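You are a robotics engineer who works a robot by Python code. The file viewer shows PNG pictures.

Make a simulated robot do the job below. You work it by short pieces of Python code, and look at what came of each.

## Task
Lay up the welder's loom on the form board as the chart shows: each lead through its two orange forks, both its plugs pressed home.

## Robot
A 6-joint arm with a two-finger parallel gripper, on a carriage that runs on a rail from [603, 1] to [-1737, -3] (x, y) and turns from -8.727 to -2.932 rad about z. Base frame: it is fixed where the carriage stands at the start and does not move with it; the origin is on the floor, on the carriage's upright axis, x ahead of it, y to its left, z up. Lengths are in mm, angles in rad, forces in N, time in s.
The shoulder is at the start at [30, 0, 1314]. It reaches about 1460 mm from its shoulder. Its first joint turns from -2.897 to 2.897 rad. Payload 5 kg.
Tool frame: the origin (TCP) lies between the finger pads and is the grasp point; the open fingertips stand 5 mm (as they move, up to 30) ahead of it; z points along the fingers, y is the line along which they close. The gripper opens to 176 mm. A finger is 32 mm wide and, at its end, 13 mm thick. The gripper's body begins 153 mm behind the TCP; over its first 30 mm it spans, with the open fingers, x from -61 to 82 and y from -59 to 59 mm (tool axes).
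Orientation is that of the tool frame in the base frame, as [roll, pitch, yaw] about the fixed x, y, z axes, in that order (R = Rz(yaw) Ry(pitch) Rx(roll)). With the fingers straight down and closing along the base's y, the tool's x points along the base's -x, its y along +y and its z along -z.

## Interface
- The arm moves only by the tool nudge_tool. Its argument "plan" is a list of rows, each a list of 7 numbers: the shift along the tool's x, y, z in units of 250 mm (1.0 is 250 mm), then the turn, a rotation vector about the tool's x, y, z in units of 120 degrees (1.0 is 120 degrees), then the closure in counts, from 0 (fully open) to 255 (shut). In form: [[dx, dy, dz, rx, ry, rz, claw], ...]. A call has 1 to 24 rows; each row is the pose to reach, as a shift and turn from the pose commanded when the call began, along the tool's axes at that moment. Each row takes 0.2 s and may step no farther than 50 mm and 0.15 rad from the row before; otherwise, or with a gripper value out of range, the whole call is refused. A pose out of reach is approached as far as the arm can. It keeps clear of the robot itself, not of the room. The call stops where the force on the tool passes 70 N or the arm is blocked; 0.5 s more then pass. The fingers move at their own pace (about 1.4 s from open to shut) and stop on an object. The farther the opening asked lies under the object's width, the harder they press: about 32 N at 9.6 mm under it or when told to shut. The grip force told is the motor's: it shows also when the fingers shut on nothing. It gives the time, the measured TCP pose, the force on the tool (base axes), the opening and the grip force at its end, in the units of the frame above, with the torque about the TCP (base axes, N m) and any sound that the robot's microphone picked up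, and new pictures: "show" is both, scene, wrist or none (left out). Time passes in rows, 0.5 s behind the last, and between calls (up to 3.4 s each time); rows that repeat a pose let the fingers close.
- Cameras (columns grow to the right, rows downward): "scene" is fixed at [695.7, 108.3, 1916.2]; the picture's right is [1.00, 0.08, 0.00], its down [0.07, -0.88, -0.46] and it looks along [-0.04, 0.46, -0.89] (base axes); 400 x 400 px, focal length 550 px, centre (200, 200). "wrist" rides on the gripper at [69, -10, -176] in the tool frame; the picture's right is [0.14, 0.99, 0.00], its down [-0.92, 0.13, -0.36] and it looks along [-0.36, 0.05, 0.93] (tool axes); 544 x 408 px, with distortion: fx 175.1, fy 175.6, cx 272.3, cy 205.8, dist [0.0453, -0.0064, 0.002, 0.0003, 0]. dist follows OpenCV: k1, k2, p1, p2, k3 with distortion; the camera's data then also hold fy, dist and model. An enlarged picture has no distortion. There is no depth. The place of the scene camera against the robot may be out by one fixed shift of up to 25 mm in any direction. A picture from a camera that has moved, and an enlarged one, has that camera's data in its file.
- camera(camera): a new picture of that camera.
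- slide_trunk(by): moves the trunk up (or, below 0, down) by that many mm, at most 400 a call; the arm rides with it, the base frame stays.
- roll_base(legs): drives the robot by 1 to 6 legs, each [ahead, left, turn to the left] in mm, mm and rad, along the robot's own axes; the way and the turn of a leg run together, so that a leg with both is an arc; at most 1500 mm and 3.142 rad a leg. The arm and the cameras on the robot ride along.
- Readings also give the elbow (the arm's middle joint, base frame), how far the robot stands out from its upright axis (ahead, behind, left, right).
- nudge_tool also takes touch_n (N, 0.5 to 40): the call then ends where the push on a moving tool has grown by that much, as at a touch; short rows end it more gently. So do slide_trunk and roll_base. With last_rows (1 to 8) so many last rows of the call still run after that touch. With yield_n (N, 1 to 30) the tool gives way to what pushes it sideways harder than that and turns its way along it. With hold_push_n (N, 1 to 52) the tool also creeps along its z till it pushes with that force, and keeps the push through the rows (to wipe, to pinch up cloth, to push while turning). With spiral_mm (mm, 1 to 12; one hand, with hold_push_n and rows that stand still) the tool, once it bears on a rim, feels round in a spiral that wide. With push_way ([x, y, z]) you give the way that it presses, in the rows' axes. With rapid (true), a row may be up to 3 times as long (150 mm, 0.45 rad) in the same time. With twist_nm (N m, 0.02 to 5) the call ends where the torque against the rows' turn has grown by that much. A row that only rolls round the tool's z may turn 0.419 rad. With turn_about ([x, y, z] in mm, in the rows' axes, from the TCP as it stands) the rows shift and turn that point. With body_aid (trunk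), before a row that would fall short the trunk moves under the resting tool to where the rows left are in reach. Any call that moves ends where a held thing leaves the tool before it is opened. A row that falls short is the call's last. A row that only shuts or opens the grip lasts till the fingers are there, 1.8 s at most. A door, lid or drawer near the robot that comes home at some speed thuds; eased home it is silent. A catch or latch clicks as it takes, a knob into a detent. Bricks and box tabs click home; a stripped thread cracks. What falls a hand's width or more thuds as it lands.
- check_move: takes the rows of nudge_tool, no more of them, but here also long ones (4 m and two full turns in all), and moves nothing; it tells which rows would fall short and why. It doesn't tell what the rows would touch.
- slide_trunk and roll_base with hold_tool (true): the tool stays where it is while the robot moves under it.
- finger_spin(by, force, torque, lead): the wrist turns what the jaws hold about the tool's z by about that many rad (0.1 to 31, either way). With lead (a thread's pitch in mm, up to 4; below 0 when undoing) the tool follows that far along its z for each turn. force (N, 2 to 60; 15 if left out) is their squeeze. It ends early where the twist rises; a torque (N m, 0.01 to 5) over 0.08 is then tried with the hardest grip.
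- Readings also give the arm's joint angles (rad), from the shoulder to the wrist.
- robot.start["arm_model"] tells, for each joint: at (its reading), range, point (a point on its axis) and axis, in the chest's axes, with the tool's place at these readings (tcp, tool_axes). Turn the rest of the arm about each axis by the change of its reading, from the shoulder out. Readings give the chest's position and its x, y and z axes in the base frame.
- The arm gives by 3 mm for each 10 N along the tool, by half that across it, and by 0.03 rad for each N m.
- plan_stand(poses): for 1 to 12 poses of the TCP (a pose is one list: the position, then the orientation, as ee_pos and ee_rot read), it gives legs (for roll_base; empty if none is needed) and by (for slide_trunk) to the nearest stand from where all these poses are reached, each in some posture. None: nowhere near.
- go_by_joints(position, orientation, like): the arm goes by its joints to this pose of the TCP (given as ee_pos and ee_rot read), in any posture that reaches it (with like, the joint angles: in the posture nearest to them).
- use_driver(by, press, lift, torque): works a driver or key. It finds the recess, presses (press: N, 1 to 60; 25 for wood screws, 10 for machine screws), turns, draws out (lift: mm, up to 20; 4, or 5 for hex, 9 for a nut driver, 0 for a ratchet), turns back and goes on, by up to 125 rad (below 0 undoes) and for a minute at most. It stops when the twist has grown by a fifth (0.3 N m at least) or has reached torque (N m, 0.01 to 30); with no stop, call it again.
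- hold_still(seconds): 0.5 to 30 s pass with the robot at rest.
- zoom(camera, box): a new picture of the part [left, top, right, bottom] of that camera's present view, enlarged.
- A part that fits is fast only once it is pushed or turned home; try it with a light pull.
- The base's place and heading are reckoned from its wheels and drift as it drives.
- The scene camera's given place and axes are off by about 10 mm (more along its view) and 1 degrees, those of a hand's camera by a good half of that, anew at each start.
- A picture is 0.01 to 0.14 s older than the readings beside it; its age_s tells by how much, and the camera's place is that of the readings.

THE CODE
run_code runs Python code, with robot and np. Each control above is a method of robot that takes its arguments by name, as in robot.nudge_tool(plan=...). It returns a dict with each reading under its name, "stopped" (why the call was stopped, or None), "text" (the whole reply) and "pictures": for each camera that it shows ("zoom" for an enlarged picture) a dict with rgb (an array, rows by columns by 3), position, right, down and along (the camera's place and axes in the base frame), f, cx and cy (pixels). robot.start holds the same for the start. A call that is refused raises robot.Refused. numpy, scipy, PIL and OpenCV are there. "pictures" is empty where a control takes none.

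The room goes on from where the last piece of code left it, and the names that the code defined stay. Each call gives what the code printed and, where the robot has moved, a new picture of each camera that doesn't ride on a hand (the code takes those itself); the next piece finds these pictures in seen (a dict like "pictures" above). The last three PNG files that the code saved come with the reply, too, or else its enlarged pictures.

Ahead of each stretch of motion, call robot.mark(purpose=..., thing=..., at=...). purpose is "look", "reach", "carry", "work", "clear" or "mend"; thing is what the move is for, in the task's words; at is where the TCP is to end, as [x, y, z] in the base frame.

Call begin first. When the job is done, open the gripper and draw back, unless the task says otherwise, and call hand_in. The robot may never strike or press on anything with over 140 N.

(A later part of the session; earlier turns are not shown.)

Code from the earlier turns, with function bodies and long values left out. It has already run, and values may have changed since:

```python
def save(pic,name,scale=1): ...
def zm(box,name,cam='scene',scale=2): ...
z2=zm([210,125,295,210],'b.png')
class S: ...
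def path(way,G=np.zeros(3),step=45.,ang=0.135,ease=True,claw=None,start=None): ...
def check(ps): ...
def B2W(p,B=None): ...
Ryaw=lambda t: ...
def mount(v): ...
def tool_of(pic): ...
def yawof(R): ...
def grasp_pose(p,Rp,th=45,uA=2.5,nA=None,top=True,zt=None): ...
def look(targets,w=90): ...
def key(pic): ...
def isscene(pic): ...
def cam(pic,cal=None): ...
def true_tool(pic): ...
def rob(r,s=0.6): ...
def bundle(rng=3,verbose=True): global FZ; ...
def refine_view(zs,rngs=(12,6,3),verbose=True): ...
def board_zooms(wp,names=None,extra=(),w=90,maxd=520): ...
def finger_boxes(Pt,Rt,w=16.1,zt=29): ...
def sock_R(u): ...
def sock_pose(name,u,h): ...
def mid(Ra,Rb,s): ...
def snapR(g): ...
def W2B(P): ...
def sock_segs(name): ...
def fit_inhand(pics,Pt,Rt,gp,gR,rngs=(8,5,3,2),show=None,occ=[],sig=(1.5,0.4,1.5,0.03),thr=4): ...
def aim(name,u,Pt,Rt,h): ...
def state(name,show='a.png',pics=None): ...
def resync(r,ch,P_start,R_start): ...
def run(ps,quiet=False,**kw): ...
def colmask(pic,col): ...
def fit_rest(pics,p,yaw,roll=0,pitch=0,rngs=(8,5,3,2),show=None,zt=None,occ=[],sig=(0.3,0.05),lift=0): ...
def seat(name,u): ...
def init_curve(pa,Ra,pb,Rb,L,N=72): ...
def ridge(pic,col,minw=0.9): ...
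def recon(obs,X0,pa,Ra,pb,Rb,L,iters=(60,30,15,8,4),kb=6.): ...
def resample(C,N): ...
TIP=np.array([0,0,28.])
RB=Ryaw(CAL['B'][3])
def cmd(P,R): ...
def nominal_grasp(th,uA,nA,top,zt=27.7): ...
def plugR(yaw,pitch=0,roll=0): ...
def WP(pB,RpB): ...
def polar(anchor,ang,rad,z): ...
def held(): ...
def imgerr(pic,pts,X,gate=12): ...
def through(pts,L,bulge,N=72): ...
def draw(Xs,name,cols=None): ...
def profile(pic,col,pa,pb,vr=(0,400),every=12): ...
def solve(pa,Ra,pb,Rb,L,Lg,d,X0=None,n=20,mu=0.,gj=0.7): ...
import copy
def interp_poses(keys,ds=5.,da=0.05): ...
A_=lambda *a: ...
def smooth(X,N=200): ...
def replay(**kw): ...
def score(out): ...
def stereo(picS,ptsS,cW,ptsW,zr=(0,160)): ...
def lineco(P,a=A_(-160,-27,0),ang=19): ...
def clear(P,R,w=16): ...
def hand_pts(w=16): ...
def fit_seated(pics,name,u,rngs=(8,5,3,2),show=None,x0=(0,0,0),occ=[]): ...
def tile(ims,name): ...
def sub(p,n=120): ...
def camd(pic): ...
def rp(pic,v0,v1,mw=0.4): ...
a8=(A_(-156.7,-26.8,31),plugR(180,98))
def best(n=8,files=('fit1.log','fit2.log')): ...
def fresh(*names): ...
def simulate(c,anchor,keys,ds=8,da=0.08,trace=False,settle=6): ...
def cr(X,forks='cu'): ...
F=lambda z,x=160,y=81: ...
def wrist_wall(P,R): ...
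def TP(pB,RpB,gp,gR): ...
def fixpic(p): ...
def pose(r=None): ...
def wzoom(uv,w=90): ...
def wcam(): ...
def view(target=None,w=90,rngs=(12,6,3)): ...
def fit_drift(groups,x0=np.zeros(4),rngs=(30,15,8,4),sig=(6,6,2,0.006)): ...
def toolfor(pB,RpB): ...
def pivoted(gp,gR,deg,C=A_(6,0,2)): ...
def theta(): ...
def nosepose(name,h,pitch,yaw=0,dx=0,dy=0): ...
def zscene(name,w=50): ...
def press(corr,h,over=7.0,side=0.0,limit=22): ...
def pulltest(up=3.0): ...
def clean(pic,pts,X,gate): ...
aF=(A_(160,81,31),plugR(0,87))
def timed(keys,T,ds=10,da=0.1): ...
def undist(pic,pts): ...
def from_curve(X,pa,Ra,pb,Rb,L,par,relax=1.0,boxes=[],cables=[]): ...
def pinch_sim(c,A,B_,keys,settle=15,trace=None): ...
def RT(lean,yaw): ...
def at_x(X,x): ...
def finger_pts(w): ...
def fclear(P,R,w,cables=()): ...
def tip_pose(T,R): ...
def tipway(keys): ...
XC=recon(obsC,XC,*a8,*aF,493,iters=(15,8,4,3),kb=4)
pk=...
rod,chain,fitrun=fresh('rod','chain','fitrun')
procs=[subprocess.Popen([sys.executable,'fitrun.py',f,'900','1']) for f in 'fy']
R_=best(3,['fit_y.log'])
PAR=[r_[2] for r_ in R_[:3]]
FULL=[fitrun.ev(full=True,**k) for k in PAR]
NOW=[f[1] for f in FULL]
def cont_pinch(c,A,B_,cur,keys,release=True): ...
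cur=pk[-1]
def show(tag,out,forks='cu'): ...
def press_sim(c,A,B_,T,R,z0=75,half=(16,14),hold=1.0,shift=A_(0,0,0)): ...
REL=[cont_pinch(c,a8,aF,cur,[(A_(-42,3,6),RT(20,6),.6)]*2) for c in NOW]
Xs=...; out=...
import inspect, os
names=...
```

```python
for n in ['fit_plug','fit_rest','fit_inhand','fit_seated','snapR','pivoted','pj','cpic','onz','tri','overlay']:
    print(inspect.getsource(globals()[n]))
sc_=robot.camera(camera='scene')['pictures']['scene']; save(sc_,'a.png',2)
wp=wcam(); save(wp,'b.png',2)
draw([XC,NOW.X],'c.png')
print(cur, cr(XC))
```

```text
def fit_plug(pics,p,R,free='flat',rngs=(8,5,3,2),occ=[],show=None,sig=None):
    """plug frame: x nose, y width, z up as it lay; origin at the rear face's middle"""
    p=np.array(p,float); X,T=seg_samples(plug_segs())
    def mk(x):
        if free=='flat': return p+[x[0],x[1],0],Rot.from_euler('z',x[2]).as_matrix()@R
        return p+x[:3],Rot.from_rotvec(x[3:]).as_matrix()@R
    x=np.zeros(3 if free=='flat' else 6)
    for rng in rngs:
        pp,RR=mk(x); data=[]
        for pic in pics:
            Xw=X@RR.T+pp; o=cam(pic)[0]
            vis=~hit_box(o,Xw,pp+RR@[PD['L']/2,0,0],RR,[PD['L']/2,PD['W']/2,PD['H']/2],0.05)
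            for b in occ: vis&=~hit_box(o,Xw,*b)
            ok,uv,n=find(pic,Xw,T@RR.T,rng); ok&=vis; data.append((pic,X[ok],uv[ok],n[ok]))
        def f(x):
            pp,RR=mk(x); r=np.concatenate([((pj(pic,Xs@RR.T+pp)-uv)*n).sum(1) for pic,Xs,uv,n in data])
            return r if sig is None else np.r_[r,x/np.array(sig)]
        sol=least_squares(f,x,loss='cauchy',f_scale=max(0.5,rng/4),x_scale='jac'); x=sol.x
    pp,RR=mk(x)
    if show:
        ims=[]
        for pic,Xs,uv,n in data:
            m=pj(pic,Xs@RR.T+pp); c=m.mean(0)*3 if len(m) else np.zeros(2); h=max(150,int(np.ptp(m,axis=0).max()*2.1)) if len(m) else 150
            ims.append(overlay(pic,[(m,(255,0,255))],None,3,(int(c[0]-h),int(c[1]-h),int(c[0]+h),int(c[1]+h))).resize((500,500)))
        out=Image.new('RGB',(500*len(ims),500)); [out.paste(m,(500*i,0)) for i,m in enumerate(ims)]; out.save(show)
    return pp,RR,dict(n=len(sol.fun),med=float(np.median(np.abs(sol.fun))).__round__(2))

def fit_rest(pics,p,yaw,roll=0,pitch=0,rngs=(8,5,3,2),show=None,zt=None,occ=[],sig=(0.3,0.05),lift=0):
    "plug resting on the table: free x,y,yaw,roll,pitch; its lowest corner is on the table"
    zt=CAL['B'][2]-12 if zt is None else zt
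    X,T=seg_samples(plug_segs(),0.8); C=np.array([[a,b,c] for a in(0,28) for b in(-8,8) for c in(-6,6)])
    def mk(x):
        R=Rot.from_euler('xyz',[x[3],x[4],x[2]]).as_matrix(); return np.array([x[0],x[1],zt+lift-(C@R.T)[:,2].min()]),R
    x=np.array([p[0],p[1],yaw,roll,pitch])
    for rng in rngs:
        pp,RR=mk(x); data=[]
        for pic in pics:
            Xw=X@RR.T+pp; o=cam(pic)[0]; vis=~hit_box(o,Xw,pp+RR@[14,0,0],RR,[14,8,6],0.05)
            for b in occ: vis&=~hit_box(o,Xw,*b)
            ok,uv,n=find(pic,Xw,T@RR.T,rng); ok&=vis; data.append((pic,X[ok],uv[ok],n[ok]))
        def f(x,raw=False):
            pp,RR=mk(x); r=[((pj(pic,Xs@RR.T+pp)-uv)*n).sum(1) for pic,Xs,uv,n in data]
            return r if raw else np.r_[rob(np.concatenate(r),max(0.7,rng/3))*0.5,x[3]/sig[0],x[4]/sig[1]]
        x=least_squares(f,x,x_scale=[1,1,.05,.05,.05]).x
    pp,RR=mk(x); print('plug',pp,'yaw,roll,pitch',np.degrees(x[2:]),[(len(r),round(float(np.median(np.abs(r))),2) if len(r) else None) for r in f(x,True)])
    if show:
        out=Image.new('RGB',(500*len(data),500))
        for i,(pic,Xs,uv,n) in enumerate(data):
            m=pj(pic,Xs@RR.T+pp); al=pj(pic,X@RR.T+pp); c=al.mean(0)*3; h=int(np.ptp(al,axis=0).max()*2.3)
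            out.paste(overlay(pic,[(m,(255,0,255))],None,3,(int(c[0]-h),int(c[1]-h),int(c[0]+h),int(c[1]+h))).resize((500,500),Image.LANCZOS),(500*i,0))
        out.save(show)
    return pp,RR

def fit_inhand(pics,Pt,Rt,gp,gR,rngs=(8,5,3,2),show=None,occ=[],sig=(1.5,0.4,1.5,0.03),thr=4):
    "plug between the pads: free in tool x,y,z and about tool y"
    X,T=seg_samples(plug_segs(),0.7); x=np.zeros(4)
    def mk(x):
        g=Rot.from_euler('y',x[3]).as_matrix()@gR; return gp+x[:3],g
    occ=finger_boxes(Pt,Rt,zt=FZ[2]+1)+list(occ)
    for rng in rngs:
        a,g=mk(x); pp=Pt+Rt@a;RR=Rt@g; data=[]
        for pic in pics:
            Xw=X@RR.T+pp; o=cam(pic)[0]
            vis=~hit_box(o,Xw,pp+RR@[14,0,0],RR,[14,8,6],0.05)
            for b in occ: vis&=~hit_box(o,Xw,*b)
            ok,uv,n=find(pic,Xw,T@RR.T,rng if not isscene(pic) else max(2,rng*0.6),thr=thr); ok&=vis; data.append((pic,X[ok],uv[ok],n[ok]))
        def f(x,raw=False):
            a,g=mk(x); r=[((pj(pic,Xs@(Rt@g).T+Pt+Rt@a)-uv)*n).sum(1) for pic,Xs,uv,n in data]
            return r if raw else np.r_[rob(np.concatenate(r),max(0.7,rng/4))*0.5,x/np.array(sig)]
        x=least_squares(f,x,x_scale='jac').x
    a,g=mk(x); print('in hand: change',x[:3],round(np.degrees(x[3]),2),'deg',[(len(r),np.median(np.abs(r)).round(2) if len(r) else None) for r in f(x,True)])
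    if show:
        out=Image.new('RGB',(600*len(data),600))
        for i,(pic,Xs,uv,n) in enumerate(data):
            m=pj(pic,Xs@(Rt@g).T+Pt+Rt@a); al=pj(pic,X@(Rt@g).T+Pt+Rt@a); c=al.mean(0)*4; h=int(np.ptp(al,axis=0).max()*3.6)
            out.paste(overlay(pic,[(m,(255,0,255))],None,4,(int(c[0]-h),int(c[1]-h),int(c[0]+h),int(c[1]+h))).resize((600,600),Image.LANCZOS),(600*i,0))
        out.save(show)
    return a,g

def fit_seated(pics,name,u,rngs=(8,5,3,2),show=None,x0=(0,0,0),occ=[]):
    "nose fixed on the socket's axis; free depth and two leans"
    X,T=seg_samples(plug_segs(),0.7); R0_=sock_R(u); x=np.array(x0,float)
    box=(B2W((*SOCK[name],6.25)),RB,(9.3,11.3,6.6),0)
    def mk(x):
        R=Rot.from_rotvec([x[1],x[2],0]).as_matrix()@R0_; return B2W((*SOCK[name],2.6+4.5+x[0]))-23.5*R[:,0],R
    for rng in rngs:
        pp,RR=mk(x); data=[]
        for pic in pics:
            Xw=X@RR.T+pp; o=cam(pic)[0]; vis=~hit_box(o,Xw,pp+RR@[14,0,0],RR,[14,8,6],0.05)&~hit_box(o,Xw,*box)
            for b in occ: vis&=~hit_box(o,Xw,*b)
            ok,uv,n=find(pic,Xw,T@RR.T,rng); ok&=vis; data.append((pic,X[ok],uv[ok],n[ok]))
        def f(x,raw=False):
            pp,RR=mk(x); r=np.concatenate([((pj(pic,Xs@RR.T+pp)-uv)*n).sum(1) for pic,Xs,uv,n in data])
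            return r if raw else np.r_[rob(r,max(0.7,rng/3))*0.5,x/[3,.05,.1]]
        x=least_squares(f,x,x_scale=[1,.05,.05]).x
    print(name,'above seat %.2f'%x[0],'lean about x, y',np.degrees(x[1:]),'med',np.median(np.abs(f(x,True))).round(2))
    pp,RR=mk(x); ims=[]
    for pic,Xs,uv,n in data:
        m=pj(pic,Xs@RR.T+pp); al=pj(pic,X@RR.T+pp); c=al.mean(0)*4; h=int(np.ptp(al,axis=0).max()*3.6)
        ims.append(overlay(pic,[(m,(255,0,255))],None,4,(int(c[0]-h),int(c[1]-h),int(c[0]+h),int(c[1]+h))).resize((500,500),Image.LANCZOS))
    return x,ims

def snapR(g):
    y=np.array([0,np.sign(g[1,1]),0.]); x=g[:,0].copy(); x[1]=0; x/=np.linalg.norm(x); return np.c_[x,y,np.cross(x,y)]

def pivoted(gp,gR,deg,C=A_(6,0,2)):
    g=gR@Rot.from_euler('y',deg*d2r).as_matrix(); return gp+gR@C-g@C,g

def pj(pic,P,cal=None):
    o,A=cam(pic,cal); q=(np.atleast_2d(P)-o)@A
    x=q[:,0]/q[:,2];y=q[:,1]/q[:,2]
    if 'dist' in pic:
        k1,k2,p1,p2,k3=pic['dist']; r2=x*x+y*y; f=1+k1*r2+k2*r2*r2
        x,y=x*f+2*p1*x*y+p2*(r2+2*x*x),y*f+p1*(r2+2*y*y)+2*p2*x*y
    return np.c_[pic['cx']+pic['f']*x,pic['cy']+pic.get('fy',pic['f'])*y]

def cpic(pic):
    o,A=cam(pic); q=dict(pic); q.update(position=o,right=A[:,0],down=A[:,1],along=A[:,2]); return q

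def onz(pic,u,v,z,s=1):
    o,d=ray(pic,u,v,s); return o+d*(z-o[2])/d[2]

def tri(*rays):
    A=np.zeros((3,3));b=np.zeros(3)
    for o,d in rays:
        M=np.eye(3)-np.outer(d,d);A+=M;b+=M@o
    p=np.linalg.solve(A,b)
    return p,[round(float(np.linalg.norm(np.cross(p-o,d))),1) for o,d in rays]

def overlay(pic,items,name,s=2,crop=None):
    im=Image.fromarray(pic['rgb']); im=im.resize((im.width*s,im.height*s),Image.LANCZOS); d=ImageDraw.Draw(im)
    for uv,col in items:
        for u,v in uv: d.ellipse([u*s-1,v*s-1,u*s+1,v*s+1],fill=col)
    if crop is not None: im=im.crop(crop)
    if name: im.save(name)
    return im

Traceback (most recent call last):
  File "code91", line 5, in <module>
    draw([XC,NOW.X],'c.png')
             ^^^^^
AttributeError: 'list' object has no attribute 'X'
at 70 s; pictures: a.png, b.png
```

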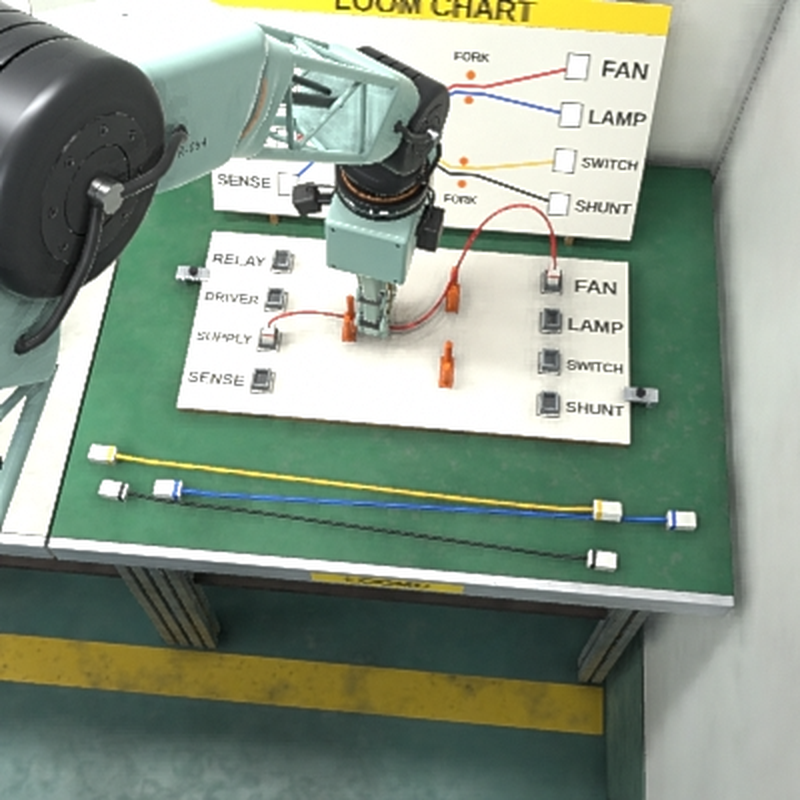

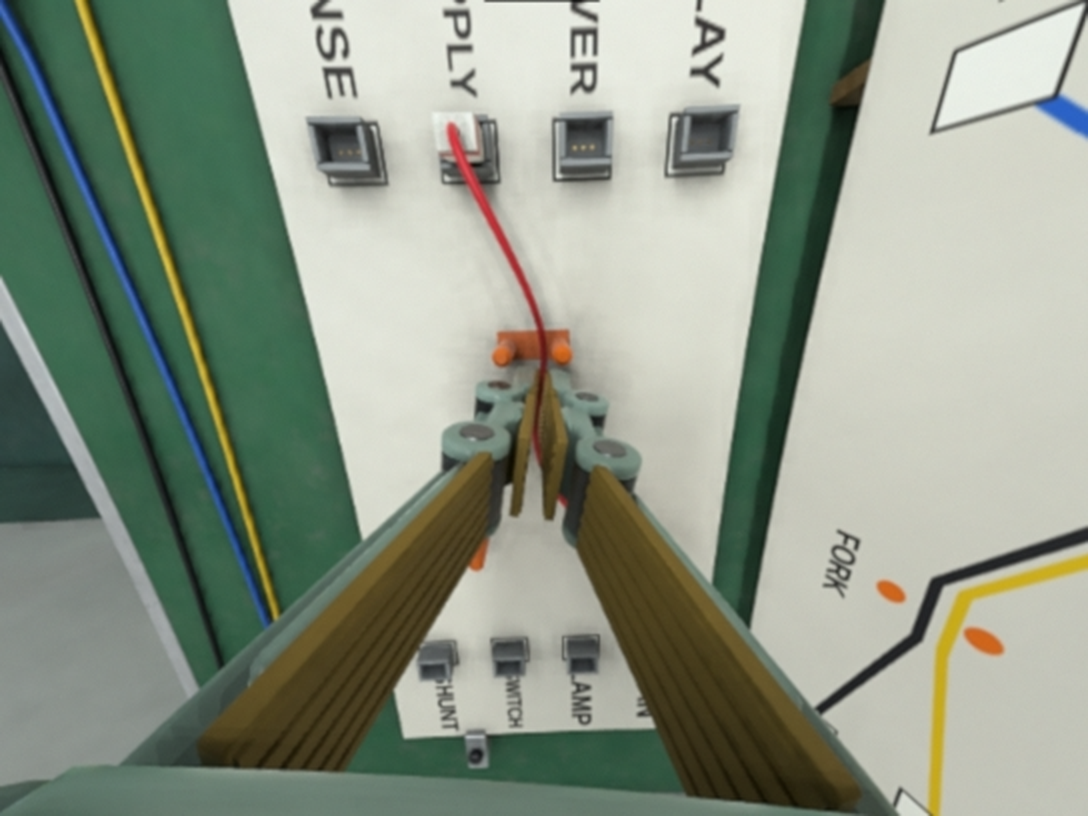

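```python
draw([XC]+[c.X for c in NOW],'c.png')
print(cur, cr(XC), [cr(c.X) for c in NOW])
z=zm([150,90,300,200],'a.png',scale=2)
for key in [[(A_(-42,3,6),RT(20,6),0.6)],[(A_(-42,3,4),RT(20,10),0.6)],[(A_(-42,3,6),RT(20,0),0.6)],[(A_(-42,3,6),RT(28,6),0.6)]]:
    o=[cont_pinch(c,a8,aF,cur,key) for c in NOW]
    print(key[0][0],[ (cr(c.held),cr(c.X)) for c in o])
```

```text
(array([-42.5,   2.5,   1.8]), array([[-0.98,  0.17, -0.03],
       [ 0.17,  0.98,  0.01],
       [ 0.03,  0.  , -1.  ]])) {'c': [(5.7, 10.8)], 'u': [(-5.4, 57.5)]} [{'c': [(6.1, 12.3)], 'u': [(-3.7, 41.3)]}, {'c': [(4.3, 13.3)], 'u': [(-5.1, 31.1)]}, {'c': [(6.0, 12.7)], 'u': [(-2.1, 33.0)]}]
[-42.   3.   6.] [({'c': [(-0.2, 25.8)], 'u': [(-2.9, 24.0)]}, {'c': [(-7.6, 33.8)], 'u': [(3.5, 22.2)]}), ({'c': [(-1.2, 25.3)], 'u': [(3.3, 22.4)]}, {'c': [(-8.1, 32.1)], 'u': [(4.3, 21.8)]}), ({'c': [(-0.3, 25.9)], 'u': [(-2.7, 20.1)]}, {'c': [(-7.7, 32.5)], 'u': [(3.2, 21.0)]})]
[-42.   3.   4.] [({'c': [(-1.9, 24.2)], 'u': [(2.1, 28.4)]}, {'c': [(-7.7, 33.4)], 'u': [(3.7, 22.6)]}), ({'c': [(-2.6, 23.4)], 'u': [(3.7, 26.8)]}, {'c': [(-7.9, 32.1)], 'u': [(4.8, 21.6)]}), ({'c': [(-2.0, 24.4)], 'u': [(1.1, 24.9)]}, {'c': [(-7.8, 32.1)], 'u': [(3.5, 21.0)]})]
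[-42.   3.   6.] [({'c': [(1.9, 25.7)], 'u': [(-4.6, 42.9)]}, {'c': [(-7.7, 32.5)], 'u': [(3.9, 23.3)]}), ({'c': [(0.7, 25.1)], 'u': [(-1.8, 20.9)]}, {'c': [(-8.3, 32.1)], 'u': [(3.8, 22.0)]}), ({'c': [(1.9, 25.7)], 'u': [(-5.6, 20.5)]}, {'c': [(-7.7, 32.8)], 'u': [(1.2, 20.7)]})]
[-42.   3.   6.] [({'c': [(-0.8, 30.0)], 'u': [(-4.7, 27.9)]}, {'c': [(-7.6, 33.9)], 'u': [(3.5, 22.3)]}), ({'c': [(-1.5, 28.1)], 'u': [(1.2, 23.9)]}, {'c': [(-8.0, 32.2)], 'u': [(4.3, 21.5)]}), ({'c': [(-1.0, 30.0)], 'u': [(-5.9, 22.6)]}, {'c': [(-7.7, 32.7)], 'u': [(3.2, 21.3)]})]
at 70 s; pictures: c.png, a.png
```

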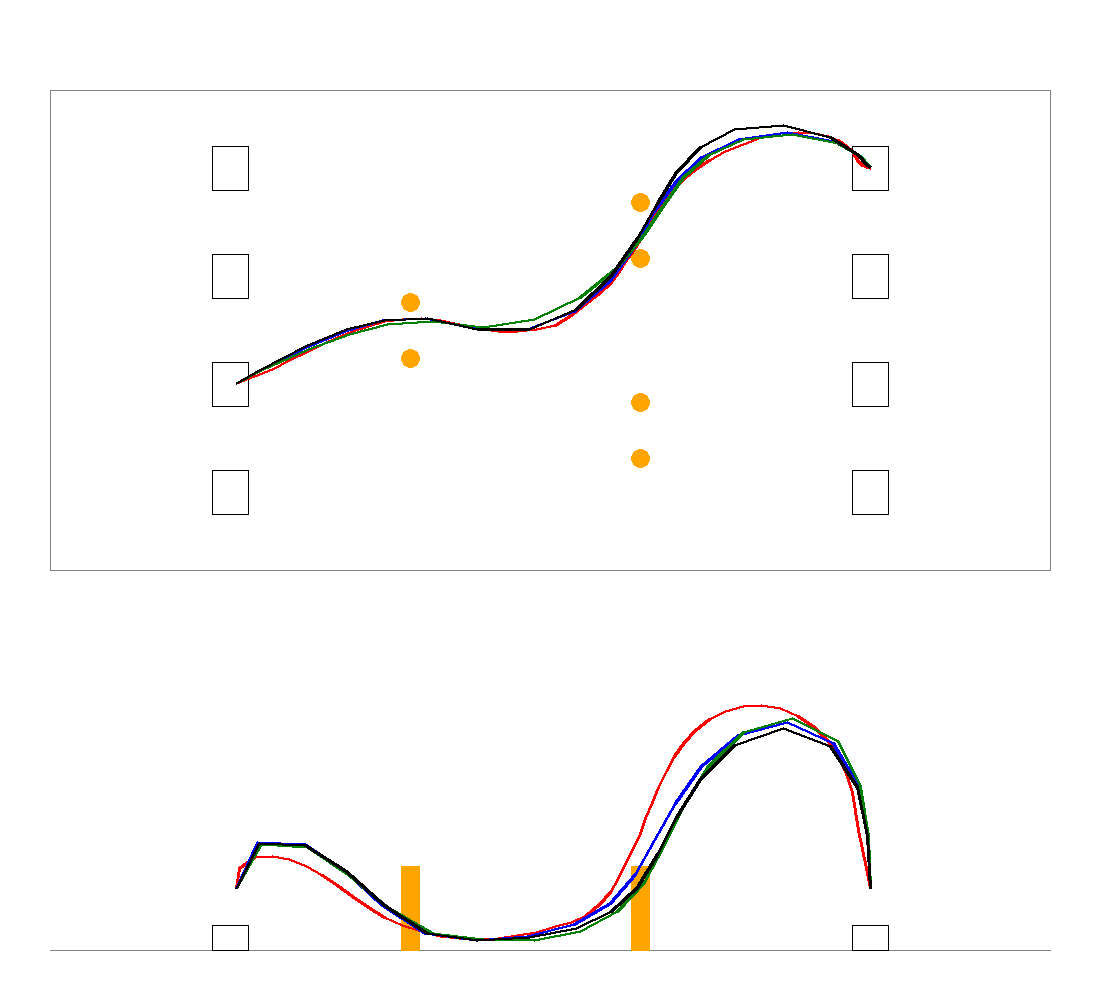

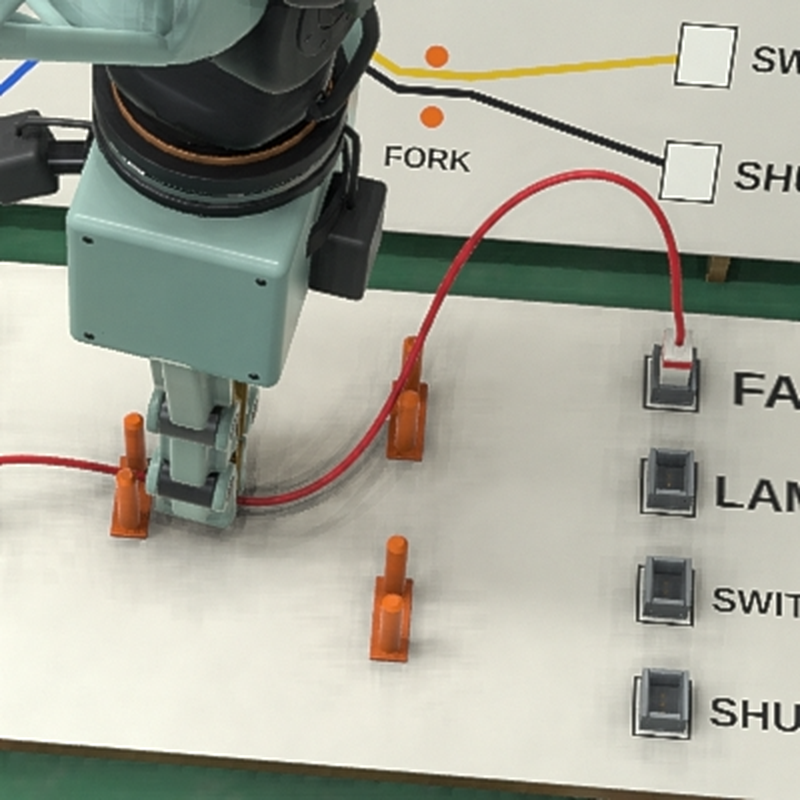

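```python
k1=[(A_(-42,3,6),RT(20,6))]
ps=path(tipway(k1),G=TIP,ang=0.11)
print(len(ps))
for P,R,c in ps: print(clear(P+S.off[0],R,4),fclear(P+S.off[0],R,4))
print(check(ps))
```

```text
5
{'chart': 115, 'wall': 278, 'posts': 5, 'board': 1, 'table': 13} {'posts': np.float64(4.8), 'board': np.float64(1.0)}
{'chart': 117, 'wall': 261, 'posts': 9, 'board': 1, 'table': 13} {'posts': np.float64(9.1), 'board': np.float64(0.8)}
{'chart': 115, 'wall': 245, 'posts': 11, 'board': 1, 'table': 13} {'posts': np.float64(9.0), 'board': np.float64(0.6)}
{'chart': 113, 'wall': 217, 'posts': 11, 'board': 1, 'table': 13} {'posts': np.float64(8.8), 'board': np.float64(0.5)}
{'chart': 112, 'wall': 205, 'posts': 10, 'board': 1, 'table': 13} {'posts': np.float64(8.6), 'board': np.float64(0.5)}
every row is in reach
at 70 s; pictures: scene
```

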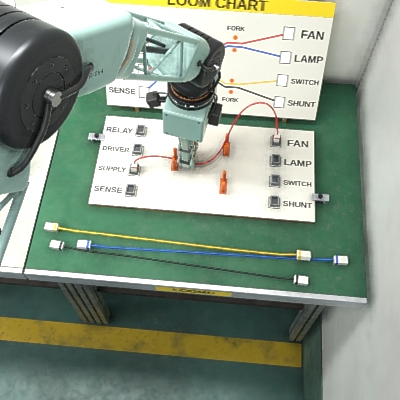

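```python
k1=[(A_(-42,3,7.5),RT(20,6))]
ps=path(tipway(k1),G=TIP,ang=0.11)
robot.mark(purpose='work',thing='red lead into the upper fork',at=[float(v) for v in ps[-1][0]])
r=run(ps); cur=k1[-1]
z=zm([120,80,300,200],'a.png',scale=2); wp=wcam(); save(wp,'b.png',2)
```

```text
t 71.7 pos [628.8, 766.7, 865.3] rot [3.14, -0.354, -3.033] F [0.0, -0.3, -0.5] M [0.01, 0.01, 0.0] w 3.4 gf 31.8 q [-1.037, 0.874, 0.0, 1.426, 0.321, 1.08, 0.737] | stopped: None
    {"joints allow a turn about the tool's z of": [2.269, -3.665]}
   off cmd [1.84 0.42 0.18] [0.17 0.12 0.06]
at 72 s; pictures: scene, a.png, b.png
```

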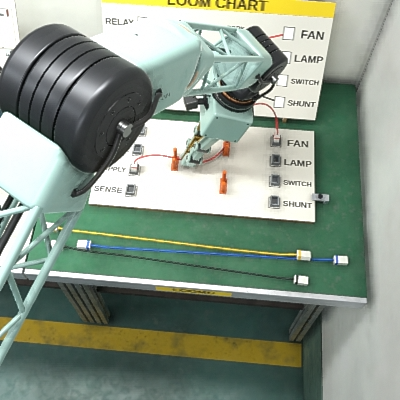

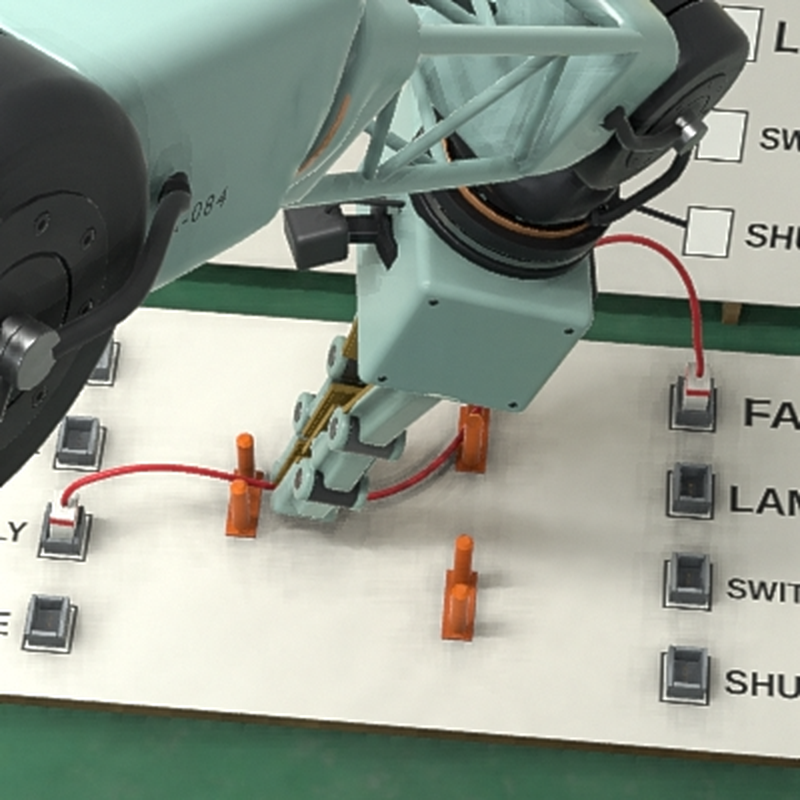

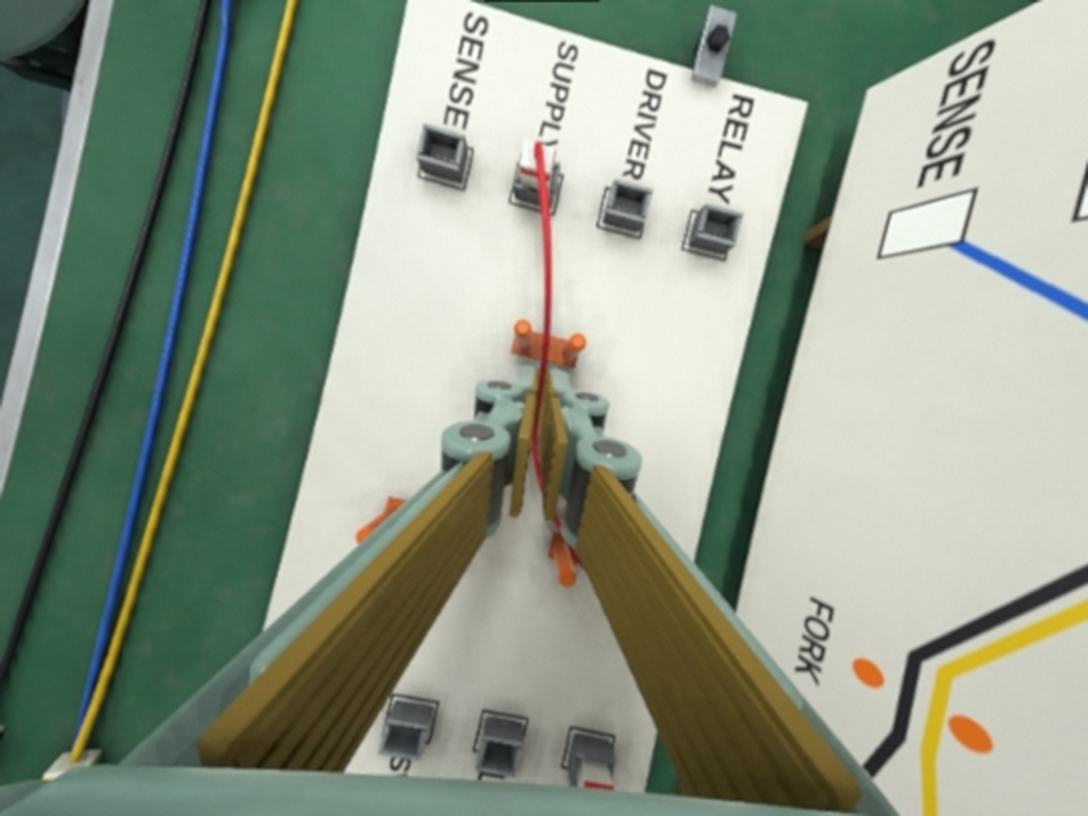

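```python
wp,zc,zs=view()
z1=zm([200,130,260,190],'a.png',scale=2)
z2=wzoom((285,270),90); save(z2,'b.png',2)
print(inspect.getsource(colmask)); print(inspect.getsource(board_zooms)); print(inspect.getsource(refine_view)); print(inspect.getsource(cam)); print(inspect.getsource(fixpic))
```

```text
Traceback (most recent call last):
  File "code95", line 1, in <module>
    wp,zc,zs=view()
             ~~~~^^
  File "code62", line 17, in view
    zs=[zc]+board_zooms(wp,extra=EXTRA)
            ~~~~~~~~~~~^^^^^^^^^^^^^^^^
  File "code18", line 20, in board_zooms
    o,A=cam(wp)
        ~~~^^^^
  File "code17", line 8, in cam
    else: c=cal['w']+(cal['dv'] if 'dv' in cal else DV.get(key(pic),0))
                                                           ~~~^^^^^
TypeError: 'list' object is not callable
at 72 s; pictures: 366_zoom.png
```

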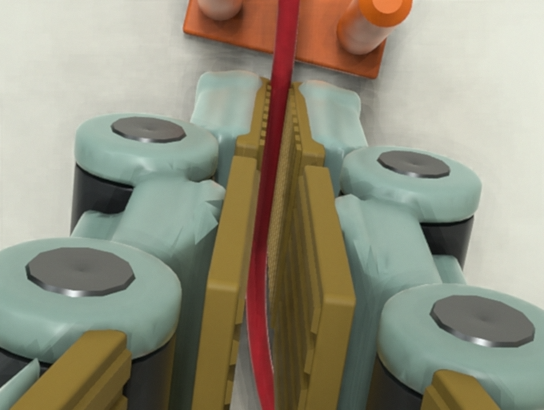

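```python
import linecache
def key(pic): return tuple(np.round(pic['position'],1))
import types
FUN={k:v for k,v in globals().items() if isinstance(v,types.FunctionType)}
def fixnames():
    for k,v in FUN.items():
        if not callable(globals().get(k)): globals()[k]=v; print('restored',k)
wp,zc,zs=view()
z1=zm([200,130,260,190],'a.png',scale=2)
z2=wzoom((285,270),90); save(z2,'b.png',2)
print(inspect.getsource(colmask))
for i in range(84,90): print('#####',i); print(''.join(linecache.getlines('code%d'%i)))
```

```text
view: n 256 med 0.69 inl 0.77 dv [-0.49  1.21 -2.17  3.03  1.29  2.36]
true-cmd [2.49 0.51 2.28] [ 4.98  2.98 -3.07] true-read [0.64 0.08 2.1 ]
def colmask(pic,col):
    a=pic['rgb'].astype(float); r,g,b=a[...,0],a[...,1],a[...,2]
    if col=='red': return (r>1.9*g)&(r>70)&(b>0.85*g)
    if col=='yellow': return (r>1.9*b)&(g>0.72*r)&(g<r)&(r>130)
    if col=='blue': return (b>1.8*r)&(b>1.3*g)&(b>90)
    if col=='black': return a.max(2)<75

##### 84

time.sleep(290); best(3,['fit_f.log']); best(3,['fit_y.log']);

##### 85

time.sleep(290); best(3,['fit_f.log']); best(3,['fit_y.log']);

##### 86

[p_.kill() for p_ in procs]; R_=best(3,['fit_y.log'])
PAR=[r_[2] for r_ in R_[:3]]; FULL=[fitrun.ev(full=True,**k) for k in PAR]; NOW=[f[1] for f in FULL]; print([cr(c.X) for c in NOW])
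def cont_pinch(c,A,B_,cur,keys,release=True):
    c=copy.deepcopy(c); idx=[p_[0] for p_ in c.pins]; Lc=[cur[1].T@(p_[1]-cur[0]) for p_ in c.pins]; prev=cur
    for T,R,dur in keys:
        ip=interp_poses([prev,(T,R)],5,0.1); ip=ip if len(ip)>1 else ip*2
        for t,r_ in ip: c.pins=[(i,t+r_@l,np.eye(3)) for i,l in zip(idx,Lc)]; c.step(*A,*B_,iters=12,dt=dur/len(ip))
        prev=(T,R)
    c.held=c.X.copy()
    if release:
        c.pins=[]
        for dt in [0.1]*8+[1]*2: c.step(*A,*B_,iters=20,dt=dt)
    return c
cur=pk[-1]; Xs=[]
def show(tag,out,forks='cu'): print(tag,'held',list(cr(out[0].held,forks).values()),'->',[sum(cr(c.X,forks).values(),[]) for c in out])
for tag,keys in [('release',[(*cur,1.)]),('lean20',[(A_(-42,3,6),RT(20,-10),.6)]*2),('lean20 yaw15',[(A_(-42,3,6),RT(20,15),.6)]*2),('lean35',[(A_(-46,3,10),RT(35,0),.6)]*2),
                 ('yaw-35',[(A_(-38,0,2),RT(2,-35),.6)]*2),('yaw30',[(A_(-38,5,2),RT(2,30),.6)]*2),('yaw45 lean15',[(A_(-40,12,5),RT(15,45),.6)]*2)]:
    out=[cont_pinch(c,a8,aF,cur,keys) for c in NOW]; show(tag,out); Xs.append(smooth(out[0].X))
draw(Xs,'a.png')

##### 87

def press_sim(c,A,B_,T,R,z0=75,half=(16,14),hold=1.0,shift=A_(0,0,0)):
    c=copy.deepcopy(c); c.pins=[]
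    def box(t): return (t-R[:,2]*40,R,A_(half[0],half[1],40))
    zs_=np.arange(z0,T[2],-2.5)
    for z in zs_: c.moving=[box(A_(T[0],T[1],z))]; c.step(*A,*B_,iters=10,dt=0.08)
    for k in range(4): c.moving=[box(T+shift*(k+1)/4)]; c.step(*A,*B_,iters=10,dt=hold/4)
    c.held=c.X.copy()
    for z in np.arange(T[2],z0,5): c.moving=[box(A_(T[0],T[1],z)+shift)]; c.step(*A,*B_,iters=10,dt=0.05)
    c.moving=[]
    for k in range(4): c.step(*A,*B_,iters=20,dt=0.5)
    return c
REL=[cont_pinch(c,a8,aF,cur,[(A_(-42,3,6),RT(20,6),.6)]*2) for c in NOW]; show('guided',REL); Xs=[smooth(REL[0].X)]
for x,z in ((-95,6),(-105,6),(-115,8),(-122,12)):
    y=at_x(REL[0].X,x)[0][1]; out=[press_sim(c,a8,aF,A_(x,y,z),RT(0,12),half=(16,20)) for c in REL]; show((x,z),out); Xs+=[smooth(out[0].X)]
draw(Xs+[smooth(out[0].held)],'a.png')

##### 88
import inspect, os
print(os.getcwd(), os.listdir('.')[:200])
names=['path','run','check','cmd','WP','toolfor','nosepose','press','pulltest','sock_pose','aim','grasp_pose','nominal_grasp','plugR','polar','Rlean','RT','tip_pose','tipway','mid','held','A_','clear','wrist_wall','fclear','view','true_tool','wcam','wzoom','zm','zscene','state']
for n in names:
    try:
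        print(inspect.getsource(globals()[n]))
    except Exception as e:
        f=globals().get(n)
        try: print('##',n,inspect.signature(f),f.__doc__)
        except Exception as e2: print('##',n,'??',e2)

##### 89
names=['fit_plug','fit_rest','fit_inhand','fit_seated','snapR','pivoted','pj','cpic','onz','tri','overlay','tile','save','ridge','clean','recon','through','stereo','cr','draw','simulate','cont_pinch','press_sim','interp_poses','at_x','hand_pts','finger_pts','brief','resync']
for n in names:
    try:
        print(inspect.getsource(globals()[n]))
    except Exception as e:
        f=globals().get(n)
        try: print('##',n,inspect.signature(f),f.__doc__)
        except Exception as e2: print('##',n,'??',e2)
at 72 s; pictures: a.png, b.png
```

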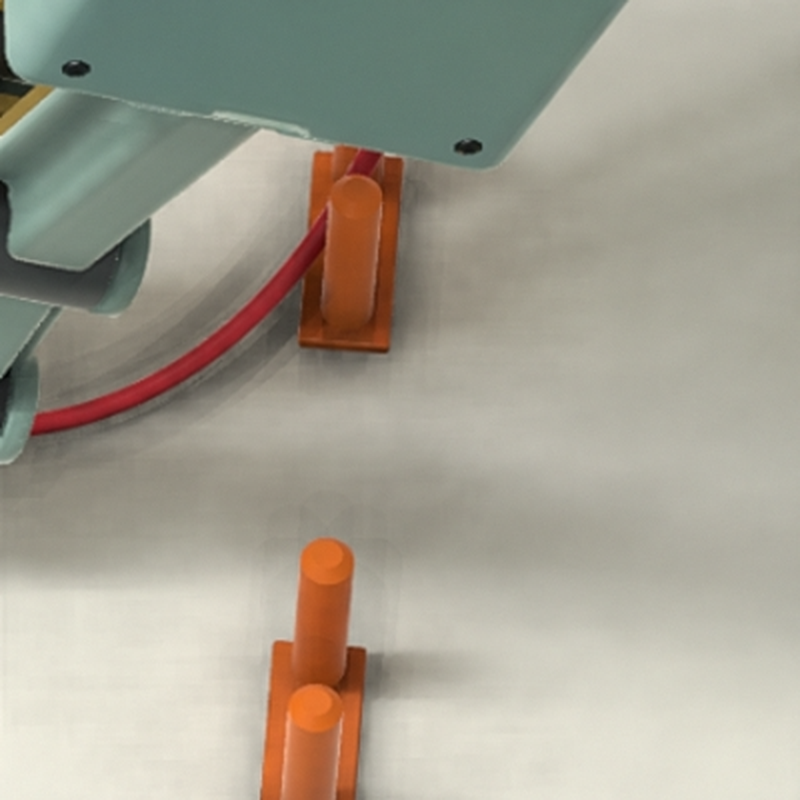

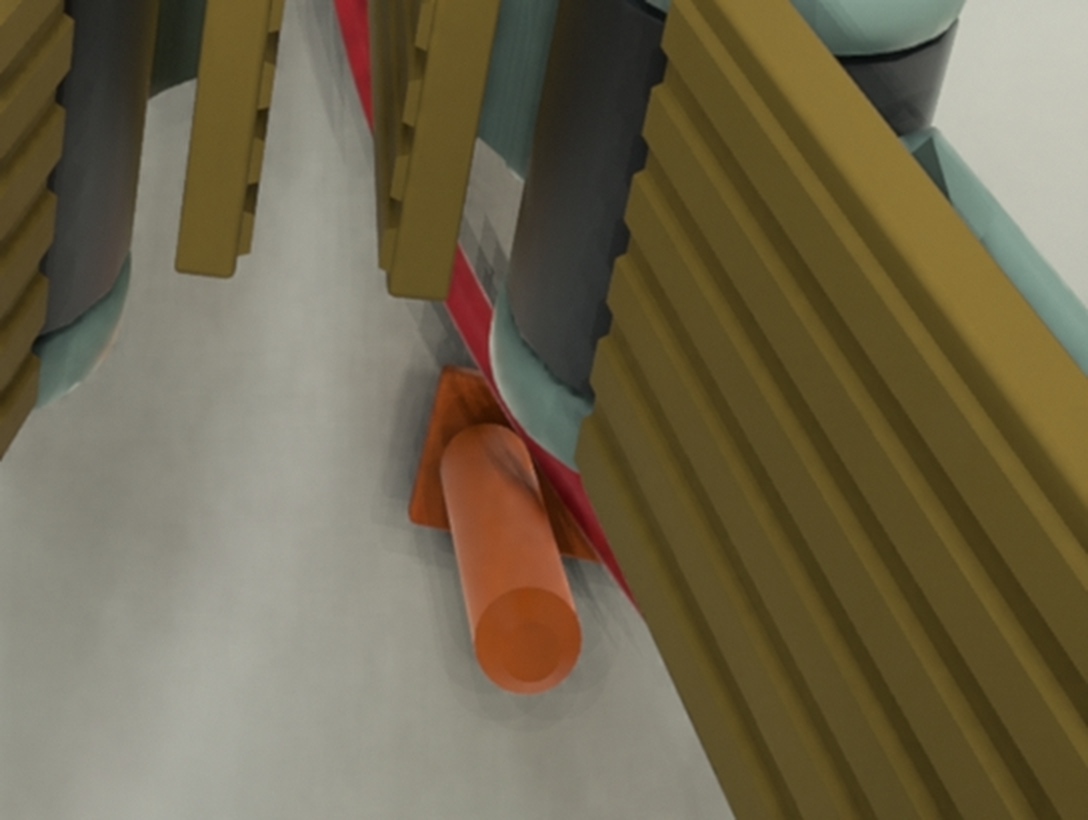

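```python
S.off=(true_tool(wp)[0]-S.P,true_tool(wp)[1]@S.R.T); print(S.off)
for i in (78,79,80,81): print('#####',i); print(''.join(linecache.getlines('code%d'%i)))
print(os.cpu_count())
```

```text
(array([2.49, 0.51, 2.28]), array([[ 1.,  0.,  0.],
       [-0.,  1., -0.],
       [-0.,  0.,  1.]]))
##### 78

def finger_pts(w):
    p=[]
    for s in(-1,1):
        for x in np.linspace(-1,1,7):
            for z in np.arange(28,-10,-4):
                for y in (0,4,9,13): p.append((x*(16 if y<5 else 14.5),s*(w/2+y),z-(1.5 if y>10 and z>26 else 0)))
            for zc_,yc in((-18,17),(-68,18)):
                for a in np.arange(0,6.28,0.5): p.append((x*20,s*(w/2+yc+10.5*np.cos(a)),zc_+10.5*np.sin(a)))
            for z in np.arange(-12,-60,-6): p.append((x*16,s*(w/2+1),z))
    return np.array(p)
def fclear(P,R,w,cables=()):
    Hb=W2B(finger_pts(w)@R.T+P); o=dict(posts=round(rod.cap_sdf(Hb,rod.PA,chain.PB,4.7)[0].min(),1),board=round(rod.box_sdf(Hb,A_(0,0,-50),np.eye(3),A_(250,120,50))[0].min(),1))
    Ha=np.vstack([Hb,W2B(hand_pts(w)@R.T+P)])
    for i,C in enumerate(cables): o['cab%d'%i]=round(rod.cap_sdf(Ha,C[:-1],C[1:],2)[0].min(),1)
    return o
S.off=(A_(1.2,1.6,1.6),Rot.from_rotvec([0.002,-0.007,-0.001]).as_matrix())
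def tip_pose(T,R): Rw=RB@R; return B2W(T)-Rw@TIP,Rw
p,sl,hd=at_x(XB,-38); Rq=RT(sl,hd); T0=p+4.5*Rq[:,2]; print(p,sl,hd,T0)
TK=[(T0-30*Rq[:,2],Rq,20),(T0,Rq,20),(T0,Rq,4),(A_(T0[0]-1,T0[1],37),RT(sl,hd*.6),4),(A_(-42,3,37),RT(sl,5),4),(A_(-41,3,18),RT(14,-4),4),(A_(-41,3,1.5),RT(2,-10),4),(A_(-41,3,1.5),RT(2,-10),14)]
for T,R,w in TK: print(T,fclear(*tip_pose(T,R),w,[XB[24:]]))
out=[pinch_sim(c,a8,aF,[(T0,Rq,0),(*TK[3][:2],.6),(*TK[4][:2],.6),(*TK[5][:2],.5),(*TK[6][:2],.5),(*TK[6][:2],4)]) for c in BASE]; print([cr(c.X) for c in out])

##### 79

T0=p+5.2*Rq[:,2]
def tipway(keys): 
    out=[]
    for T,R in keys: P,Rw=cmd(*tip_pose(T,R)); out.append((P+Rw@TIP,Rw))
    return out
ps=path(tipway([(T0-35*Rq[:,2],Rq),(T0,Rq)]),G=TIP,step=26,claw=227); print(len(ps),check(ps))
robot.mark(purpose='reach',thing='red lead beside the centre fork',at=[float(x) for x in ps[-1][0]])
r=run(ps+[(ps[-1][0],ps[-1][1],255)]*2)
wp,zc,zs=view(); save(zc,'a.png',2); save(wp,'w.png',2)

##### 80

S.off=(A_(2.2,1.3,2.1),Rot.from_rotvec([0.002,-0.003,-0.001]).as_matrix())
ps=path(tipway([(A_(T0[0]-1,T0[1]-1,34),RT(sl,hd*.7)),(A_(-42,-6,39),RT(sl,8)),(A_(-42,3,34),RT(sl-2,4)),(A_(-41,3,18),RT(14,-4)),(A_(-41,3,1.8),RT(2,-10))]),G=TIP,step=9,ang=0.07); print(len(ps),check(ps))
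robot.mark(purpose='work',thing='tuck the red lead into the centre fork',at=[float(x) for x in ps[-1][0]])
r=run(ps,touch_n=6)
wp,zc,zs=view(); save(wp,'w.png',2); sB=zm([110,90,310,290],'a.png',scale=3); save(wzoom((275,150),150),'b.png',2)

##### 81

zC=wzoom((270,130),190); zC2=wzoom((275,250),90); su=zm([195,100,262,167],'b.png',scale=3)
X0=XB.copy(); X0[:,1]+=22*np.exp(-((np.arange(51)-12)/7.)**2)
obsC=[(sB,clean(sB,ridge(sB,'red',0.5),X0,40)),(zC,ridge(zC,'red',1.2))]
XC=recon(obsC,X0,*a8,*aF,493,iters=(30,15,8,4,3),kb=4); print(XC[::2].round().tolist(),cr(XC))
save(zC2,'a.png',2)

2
at 72 s; pictures: none, as the robot has not moved
```

```python
T,R=cur
rise=[(T-22*R[:,2],R),(T-55*R[:,2]+[-4,-3,0],R),(A_(-45,-30,95),RT(22,3))]
ps=[(S.P,S.R,235)]+path(tipway(rise),G=TIP,step=35,claw=None)
ps=[(p_,r_,c_) for (p_,r_,_),c_ in zip(ps,[235,235,235,228,220,213,207,207,207])]
for P,R_,c in ps: print(W2B(P+R_@TIP+S.off[0]),c,clear(P+S.off[0],R_,14),fclear(P+S.off[0],R_,14 if c==235 else 30))
print(check(ps))
```

```text
[-41.79   2.14   7.71] 235 {'chart': 108, 'wall': 204, 'posts': 9, 'board': 2, 'table': 14} {'posts': np.float64(7.7), 'board': np.float64(2.2)}
[-36.57   3.44  21.39] 235 {'chart': 112, 'wall': 201, 'posts': 14, 'board': 16, 'table': 28} {'posts': np.float64(12.6), 'board': np.float64(15.9)}
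[-29.     2.92  47.01] 235 {'chart': 123, 'wall': 194, 'posts': 25, 'board': 42, 'table': 54} {'posts': np.float64(24.3), 'board': np.float64(41.5)}
[-29.07  -3.33  72.38] 228 {'chart': 137, 'wall': 189, 'posts': 43, 'board': 67, 'table': 79} {'posts': np.float64(42.4), 'board': np.float64(66.7)}
[-38.89 -21.22  89.53] 220 {'chart': 161, 'wall': 193, 'posts': 55, 'board': 84, 'table': 96} {'posts': np.float64(55.1), 'board': np.float64(83.6)}
[-44.92 -30.16  94.97] 213 {'chart': 172, 'wall': 196, 'posts': 60, 'board': 89, 'table': 101} {'posts': np.float64(57.6), 'board': np.float64(88.9)}
every row is in reach
at 72 s; pictures: scene
```

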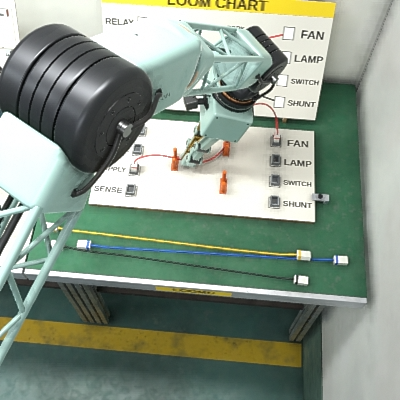

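```python
import re
pY=B2W((-306.1,-182.9,-6)); RY=RB@plugR(178.2)
Pg,Rg=grasp_pose(pY,RY,45,3.0,3.5,True,zt=27.7); pre=Pg-45*Rg[:,2]+[0,0,6]
T,R=cur
way=tipway([(T-22*R[:,2],R),(T-55*R[:,2]+[-4,-3,0],R),(A_(-55,-40,92),RT(24,3)),(A_(-170,-135,80),RT(37,0))])+[(cmd(pre,Rg)[0]+Rg@TIP,Rg)]
ps=[(S.P,S.R,235)]+path(way,G=TIP,step=42)
cl=[235,235,235,228,220,213]+[207]*20
ps=[(p_,r_,c_) for (p_,r_,_),c_ in zip(ps,cl)]
for P,R_,c in ps: print(W2B(P+R_@TIP+S.off[0]),c,clear(P+S.off[0],R_,14),fclear(P+S.off[0],R_,14 if c==235 else 34,[REL[0].X]))
print(check(ps))
```

```text
[-41.79   2.14   7.71] 235 {'chart': 108, 'wall': 204, 'posts': 9, 'board': 2, 'table': 14} {'posts': np.float64(7.7), 'board': np.float64(2.2), 'cab0': np.float64(0.1)}
[-34.42   3.63  28.2 ] 235 {'chart': 114, 'wall': 199, 'posts': 16, 'board': 23, 'table': 35} {'posts': np.float64(14.8), 'board': np.float64(22.7), 'cab0': np.float64(10.3)}
[-28.43  -0.92  66.4 ] 235 {'chart': 133, 'wall': 189, 'posts': 39, 'board': 61, 'table': 73} {'posts': np.float64(38.3), 'board': np.float64(60.7), 'cab0': np.float64(44.9)}
[-46.04 -28.43  88.96] 228 {'chart': 167, 'wall': 191, 'posts': 54, 'board': 83, 'table': 95} {'posts': np.float64(51.6), 'board': np.float64(82.6), 'cab0': np.float64(53.6)}
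[-71.99 -59.05  91.43] 220 {'chart': 196, 'wall': 196, 'posts': 51, 'board': 84, 'table': 96} {'posts': np.float64(47.1), 'board': np.float64(84.3), 'cab0': np.float64(48.8)}
[-101.61  -86.76   88.97] 213 {'chart': 221, 'wall': 206, 'posts': 68, 'board': 81, 'table': 93} {'posts': np.float64(60.4), 'board': np.float64(81.0), 'cab0': np.float64(52.3)}
[-133.38 -111.77   85.2 ] 207 {'chart': 242, 'wall': 219, 'posts': 95, 'board': 76, 'table': 88} {'posts': np.float64(87.8), 'board': np.float64(76.4), 'cab0': np.float64(65.2)}
[-167.27 -133.67   80.36] 207 {'chart': 260, 'wall': 234, 'posts': 117, 'board': 71, 'table': 83} {'posts': np.float64(109.8), 'board': np.float64(70.7), 'cab0': np.float64(81.7)}
[-202.38 -151.9    72.65] 207 {'chart': 274, 'wall': 256, 'posts': 143, 'board': 67, 'table': 75} {'posts': np.float64(136.0), 'board': np.float64(63.4), 'cab0': np.float64(93.2)}
[-237.63 -167.14   60.89] 207 {'chart': 286, 'wall': 280, 'posts': 151, 'board': 60, 'table': 62} {'posts': np.float64(157.6), 'board': np.float64(55.1), 'cab0': np.float64(111.4)}
[-273.17 -179.15   46.73] 207 {'chart': 295, 'wall': 305, 'posts': 153, 'board': 56, 'table': 48} {'posts': np.float64(178.4), 'board': np.float64(49.1), 'cab0': np.float64(128.7)}
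[-289.31 -183.43   39.92] 207 {'chart': 298, 'wall': 317, 'posts': 155, 'board': 61, 'table': 41} {'posts': np.float64(188.8), 'board': np.float64(53.1), 'cab0': np.float64(132.0)}
every row is in reach
at 72 s; pictures: scene
```

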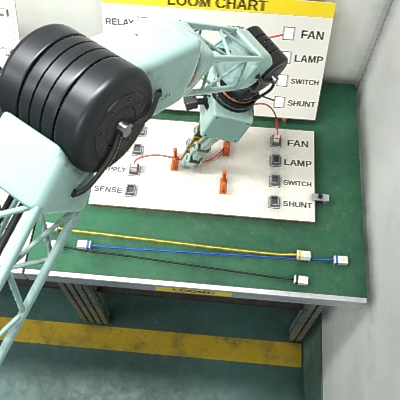

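```python
robot.mark(purpose='clear',thing='red lead',at=[float(v) for v in ps[2][0]])
r=run(ps[:3],quiet=True)
robot.mark(purpose='reach',thing='left plug of the yellow lead',at=[float(v) for v in Pg])
r=run(ps[3:])
wp,zc,zs=view(pY); Pt,Rt=true_tool(wp)
save(wp,'w.png',2); sR=zm([110,80,310,220],'a.png',scale=2.5); save(zc,'b.png',2)
```

```text
t 75.3 pos [393.4, 577.3, 891.5] rot [3.14, -0.781, 3.11] F [0.6, -0.1, 0.6] M [0.02, -0.02, -0.04] w 33.0 gf 0.1 q [-1.025, 0.695, 0.0, 2.059, 0.799, 1.018, 0.393] | stopped: None
    {"joints allow a turn about the tool's z of": [2.618, -3.316]}
   off cmd [ 3.53 -1.4   0.65] [ 0.06 -0.25 -0.15]
view: n 201 med 0.07 inl 0.91 dv [-0.21  0.28  0.2   2.22  0.5   3.04]
true-cmd [ 3.18 -1.28  1.09] [ 1.44 -2.97 -4.9 ] true-read [-0.34  0.12  0.44]
at 75 s; pictures: scene, w.png, a.png, b.png
```

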